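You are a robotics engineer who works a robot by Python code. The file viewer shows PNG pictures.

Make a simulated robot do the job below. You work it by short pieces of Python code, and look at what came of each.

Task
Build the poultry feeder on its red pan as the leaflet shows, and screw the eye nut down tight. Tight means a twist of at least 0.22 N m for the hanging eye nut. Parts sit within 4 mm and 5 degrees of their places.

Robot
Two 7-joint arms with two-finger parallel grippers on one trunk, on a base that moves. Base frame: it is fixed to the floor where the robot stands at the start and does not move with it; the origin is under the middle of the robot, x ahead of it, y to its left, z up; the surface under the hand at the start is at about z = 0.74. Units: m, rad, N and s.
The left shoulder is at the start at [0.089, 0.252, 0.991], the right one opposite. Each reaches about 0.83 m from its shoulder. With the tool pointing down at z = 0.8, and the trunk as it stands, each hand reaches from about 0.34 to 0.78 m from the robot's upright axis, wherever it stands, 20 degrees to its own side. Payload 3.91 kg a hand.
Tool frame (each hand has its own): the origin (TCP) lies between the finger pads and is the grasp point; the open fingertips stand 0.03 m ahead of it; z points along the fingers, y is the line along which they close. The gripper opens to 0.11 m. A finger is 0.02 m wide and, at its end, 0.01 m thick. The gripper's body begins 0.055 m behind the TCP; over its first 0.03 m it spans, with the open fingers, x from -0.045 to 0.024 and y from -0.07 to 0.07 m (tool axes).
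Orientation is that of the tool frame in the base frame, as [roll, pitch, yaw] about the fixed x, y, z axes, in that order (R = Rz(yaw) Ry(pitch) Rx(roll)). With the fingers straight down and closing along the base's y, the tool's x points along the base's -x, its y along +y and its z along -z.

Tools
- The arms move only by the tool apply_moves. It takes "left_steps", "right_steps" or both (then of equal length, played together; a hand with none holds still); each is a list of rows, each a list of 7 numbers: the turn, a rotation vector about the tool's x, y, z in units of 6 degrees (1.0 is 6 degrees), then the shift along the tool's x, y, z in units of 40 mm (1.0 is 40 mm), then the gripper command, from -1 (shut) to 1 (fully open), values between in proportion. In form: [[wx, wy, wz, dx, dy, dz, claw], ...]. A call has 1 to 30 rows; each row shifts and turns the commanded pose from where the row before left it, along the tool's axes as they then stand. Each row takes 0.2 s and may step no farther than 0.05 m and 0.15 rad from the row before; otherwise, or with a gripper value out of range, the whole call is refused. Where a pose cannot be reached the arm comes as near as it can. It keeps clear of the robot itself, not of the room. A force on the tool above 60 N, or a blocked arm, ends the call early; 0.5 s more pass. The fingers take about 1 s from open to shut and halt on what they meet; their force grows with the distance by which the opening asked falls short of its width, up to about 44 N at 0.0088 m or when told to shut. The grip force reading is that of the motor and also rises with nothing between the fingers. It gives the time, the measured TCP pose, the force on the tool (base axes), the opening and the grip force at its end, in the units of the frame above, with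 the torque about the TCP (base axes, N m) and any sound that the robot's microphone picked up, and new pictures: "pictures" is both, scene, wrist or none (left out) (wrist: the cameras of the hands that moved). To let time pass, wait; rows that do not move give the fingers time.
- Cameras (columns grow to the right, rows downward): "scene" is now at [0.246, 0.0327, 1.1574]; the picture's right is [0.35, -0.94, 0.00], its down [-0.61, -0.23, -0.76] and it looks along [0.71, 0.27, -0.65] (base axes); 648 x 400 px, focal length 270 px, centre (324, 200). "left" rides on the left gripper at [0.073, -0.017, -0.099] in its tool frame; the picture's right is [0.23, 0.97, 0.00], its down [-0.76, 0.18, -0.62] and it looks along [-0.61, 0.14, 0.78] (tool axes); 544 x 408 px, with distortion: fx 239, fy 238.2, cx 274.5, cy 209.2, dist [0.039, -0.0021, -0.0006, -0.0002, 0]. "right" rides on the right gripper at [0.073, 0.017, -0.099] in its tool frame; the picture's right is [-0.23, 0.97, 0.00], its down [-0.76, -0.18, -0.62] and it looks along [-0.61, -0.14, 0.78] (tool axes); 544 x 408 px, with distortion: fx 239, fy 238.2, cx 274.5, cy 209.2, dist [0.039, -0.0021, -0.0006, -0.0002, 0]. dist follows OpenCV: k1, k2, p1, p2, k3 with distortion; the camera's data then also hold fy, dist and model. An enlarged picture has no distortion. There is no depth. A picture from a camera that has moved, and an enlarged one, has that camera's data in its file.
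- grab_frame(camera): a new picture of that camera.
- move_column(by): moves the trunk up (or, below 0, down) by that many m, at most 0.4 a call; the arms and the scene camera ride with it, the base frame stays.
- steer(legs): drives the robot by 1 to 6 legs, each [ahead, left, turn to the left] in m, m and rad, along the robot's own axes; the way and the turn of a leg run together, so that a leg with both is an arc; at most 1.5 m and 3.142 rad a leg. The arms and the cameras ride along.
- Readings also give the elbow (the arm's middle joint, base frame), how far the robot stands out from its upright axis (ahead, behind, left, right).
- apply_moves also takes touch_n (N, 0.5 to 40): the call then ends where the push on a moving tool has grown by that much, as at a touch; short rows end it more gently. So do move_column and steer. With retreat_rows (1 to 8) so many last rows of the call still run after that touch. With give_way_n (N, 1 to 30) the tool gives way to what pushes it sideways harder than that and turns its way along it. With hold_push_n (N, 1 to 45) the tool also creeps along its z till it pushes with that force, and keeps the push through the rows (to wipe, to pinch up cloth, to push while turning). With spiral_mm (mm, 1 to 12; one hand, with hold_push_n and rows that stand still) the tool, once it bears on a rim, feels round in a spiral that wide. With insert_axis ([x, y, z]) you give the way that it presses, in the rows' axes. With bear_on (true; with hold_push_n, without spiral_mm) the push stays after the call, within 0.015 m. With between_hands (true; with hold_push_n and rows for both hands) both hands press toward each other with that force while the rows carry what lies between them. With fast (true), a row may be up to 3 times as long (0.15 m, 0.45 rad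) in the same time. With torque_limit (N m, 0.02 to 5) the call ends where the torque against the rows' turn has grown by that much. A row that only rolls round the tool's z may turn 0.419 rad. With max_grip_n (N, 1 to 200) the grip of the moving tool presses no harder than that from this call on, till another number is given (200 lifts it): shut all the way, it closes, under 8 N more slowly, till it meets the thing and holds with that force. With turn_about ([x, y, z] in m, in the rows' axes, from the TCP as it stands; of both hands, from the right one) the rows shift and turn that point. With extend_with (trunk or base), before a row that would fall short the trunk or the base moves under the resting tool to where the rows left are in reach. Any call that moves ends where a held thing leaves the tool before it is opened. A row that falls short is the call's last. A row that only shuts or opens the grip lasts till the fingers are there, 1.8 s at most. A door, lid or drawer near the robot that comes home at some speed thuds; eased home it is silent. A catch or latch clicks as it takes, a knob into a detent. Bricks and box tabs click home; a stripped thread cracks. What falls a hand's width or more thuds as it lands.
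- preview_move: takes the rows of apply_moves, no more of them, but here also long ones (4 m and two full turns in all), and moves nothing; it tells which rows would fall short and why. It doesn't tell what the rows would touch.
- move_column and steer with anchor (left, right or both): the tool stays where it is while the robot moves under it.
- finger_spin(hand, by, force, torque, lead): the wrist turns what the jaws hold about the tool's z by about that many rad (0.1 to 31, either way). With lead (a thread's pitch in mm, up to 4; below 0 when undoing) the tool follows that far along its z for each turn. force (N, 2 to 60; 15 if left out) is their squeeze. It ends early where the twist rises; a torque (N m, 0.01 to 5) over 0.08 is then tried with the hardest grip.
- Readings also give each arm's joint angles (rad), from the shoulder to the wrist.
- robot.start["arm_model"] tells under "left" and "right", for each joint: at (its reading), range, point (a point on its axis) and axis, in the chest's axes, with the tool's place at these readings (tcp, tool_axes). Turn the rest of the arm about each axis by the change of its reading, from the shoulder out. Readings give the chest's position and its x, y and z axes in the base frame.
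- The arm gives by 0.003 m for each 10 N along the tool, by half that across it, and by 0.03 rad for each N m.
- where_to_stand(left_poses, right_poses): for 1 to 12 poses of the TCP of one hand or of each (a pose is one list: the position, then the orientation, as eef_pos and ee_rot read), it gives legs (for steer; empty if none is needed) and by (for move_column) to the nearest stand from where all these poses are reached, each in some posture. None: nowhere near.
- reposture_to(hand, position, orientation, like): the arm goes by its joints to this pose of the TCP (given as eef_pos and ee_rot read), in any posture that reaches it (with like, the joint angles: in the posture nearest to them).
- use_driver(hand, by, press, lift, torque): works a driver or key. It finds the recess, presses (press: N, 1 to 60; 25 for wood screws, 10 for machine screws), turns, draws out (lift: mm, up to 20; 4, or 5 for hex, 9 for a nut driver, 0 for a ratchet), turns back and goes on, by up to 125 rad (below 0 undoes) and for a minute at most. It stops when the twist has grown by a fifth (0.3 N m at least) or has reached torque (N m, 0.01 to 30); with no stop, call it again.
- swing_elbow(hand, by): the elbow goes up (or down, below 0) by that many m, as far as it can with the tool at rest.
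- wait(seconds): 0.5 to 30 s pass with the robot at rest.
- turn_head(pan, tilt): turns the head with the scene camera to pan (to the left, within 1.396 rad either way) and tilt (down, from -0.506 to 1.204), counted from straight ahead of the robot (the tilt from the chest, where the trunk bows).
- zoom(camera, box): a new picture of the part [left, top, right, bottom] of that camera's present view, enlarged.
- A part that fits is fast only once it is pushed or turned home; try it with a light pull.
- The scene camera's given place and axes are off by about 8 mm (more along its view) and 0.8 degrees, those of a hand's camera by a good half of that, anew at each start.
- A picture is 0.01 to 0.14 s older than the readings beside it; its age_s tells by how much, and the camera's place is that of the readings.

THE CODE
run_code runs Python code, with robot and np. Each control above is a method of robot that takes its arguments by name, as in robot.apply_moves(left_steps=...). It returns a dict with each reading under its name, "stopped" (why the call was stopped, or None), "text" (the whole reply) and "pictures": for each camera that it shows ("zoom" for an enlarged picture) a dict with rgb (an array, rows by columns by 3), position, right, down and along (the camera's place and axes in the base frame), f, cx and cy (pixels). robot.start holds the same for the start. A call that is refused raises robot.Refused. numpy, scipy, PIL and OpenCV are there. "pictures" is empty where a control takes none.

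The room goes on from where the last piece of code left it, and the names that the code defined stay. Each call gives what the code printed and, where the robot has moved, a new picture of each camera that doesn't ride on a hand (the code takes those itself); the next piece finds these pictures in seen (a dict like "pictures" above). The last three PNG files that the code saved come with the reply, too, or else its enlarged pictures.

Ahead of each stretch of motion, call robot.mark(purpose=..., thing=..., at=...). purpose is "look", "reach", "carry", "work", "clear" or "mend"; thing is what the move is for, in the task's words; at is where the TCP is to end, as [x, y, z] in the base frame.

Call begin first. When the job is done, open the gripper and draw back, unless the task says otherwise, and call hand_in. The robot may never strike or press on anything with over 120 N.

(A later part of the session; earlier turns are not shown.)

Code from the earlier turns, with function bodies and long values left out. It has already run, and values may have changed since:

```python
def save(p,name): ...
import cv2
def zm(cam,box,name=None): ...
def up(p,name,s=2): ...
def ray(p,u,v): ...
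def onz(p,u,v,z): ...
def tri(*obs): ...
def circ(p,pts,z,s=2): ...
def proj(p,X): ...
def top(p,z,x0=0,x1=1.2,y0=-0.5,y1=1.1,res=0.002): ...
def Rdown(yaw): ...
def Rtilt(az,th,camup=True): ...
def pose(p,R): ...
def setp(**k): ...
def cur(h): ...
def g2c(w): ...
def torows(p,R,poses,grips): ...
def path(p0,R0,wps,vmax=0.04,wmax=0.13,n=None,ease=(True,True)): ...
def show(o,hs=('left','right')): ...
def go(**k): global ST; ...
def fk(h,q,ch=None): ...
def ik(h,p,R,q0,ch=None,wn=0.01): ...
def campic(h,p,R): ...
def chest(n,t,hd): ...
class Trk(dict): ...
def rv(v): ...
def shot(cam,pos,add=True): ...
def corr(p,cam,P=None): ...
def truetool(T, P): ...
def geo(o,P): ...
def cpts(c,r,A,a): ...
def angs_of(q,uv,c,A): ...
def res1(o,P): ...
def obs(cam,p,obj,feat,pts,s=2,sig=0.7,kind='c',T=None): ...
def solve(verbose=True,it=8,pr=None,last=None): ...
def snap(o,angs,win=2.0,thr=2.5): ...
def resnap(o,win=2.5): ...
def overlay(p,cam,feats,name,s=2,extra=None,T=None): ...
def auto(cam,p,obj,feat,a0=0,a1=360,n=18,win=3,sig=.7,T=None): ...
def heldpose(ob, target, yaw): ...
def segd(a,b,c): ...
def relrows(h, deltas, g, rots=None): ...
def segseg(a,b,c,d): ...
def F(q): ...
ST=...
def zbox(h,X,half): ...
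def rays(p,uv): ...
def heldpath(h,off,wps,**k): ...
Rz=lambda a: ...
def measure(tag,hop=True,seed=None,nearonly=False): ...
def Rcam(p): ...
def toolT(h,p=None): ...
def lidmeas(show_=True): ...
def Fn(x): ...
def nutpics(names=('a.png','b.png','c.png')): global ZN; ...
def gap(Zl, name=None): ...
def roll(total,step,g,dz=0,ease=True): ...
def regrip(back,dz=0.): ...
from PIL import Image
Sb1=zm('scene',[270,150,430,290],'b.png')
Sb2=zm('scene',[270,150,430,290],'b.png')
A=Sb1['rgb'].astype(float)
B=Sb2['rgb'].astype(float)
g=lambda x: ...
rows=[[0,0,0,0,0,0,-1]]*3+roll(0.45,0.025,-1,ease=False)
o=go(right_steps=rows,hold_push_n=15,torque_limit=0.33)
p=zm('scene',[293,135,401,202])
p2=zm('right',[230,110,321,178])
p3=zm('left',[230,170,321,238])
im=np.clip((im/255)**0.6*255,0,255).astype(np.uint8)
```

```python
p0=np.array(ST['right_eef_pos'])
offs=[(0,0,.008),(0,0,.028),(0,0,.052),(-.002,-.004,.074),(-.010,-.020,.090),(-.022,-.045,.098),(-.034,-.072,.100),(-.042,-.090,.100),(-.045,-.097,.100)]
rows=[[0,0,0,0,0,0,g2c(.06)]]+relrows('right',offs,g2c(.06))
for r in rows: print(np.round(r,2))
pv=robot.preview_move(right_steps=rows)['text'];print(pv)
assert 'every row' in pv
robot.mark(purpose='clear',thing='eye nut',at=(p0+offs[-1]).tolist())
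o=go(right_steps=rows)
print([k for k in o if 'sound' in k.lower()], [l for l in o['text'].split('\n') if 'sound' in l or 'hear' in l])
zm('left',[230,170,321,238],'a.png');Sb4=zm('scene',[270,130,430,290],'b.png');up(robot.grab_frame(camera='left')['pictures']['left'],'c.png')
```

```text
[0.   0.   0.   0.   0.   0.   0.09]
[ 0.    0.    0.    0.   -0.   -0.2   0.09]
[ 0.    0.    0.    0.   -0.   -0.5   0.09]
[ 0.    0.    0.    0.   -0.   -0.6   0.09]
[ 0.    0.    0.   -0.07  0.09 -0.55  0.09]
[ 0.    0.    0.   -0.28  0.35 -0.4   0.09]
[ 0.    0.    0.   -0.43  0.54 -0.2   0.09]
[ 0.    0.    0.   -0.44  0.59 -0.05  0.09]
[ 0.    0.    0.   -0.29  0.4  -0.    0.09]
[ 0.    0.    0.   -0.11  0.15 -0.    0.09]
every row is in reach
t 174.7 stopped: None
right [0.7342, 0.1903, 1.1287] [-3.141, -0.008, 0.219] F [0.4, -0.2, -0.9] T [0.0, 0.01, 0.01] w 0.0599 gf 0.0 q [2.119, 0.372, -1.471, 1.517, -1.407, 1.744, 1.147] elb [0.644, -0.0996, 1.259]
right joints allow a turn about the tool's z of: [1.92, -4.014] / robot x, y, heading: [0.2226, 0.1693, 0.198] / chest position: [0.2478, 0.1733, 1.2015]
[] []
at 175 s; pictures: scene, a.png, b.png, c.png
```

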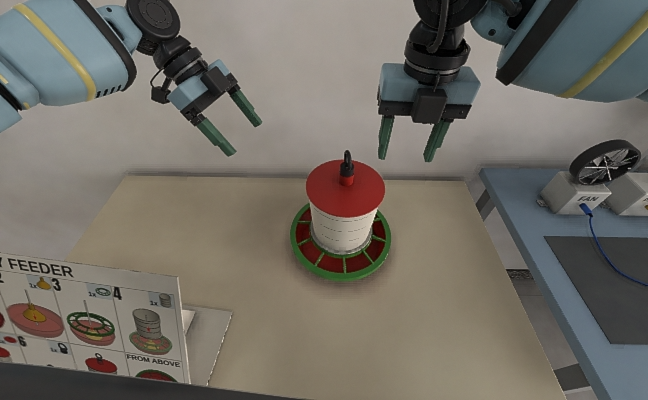

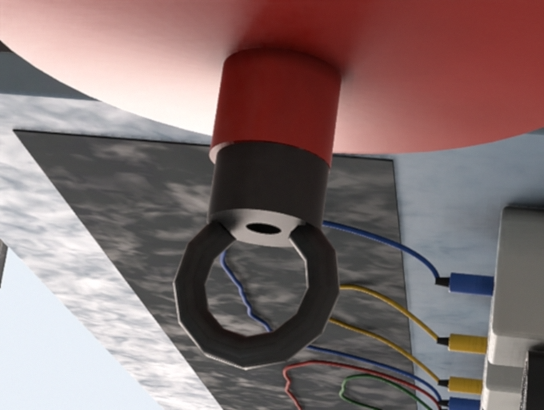

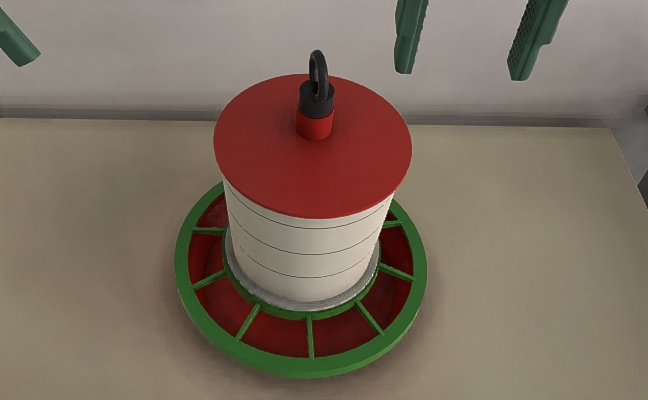

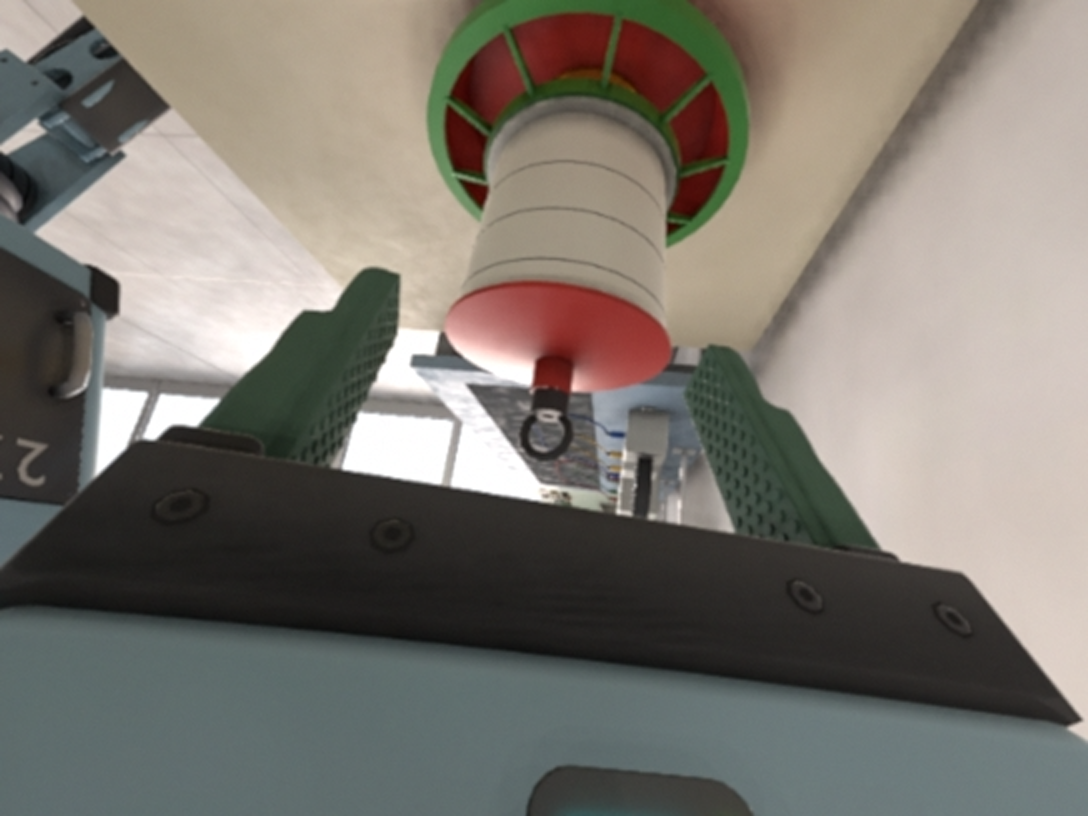

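```python
up(zm('scene',[0,245,240,393]),'a.png',1.6)
up(zm('left',[195,0,395,150]),'b.png',1.8)
up(robot.grab_frame(camera='right')['pictures']['right'],'c.png')
```

```text
at 175 s; pictures: a.png, b.png, c.png
```

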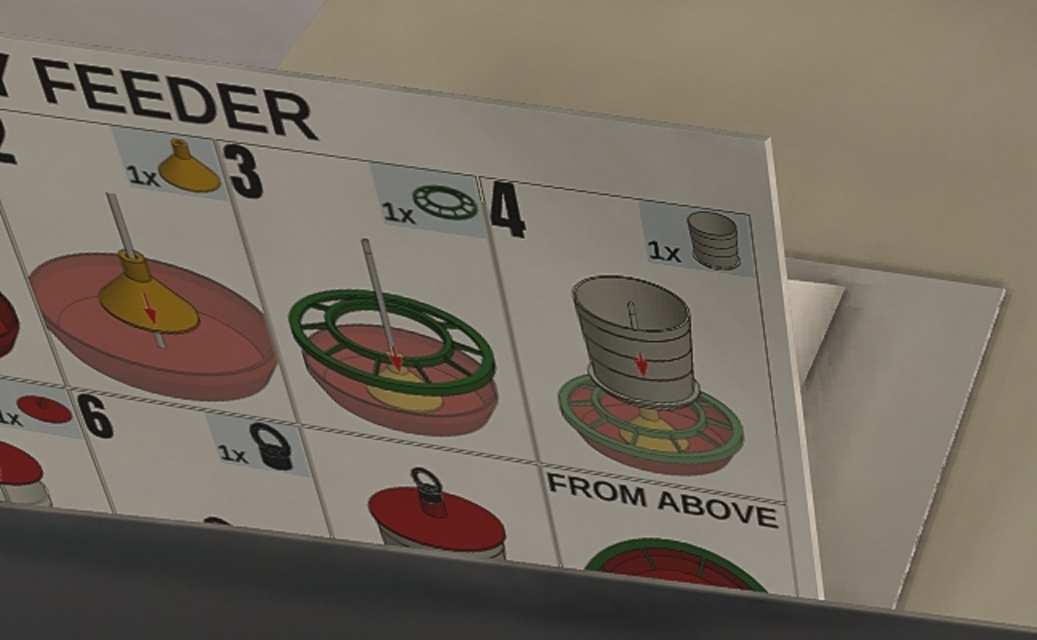

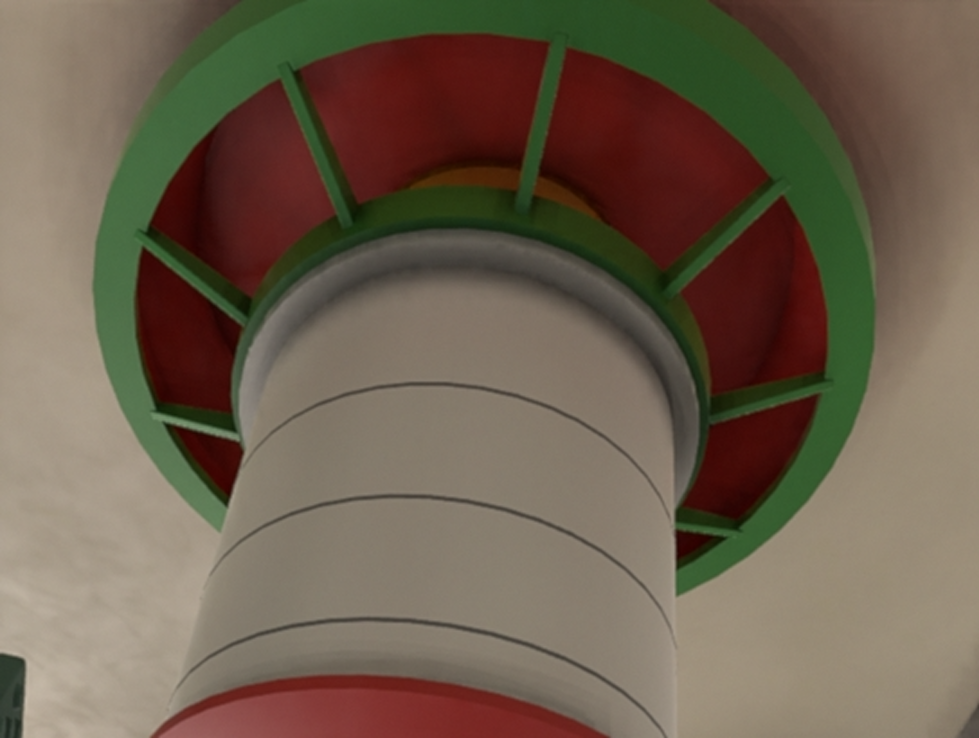

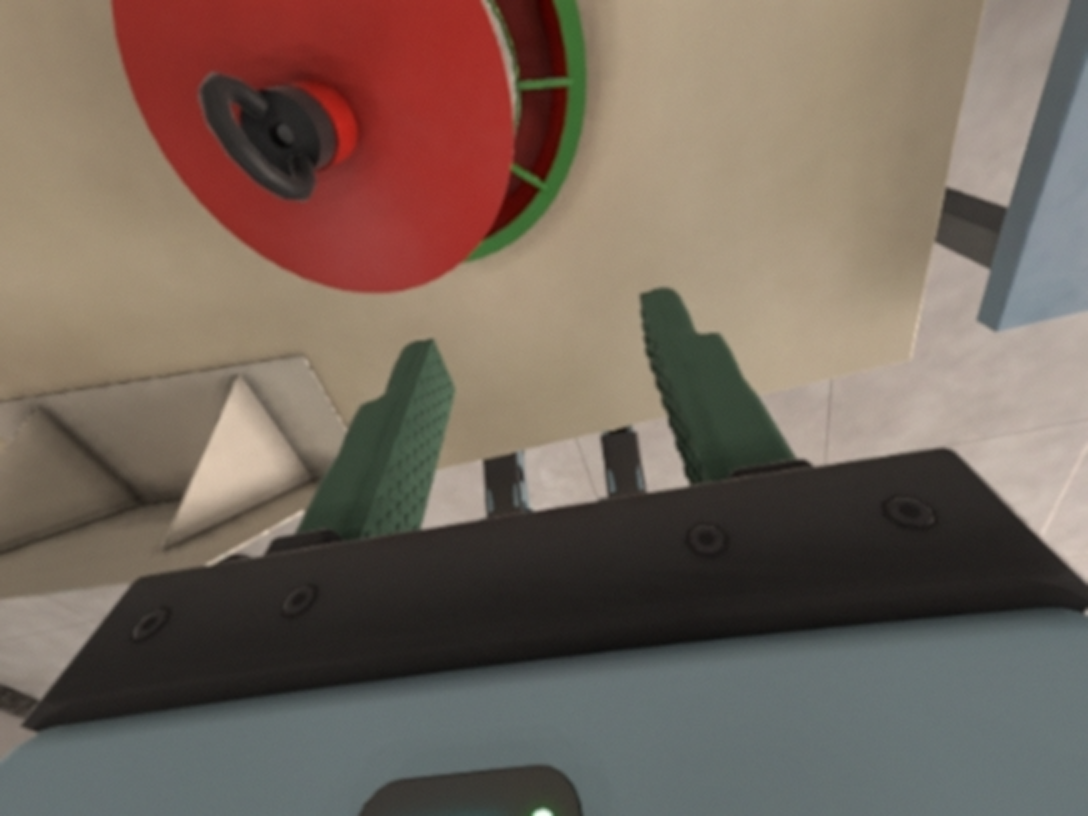

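Request:
hand_in()

```text
Handed in.
```

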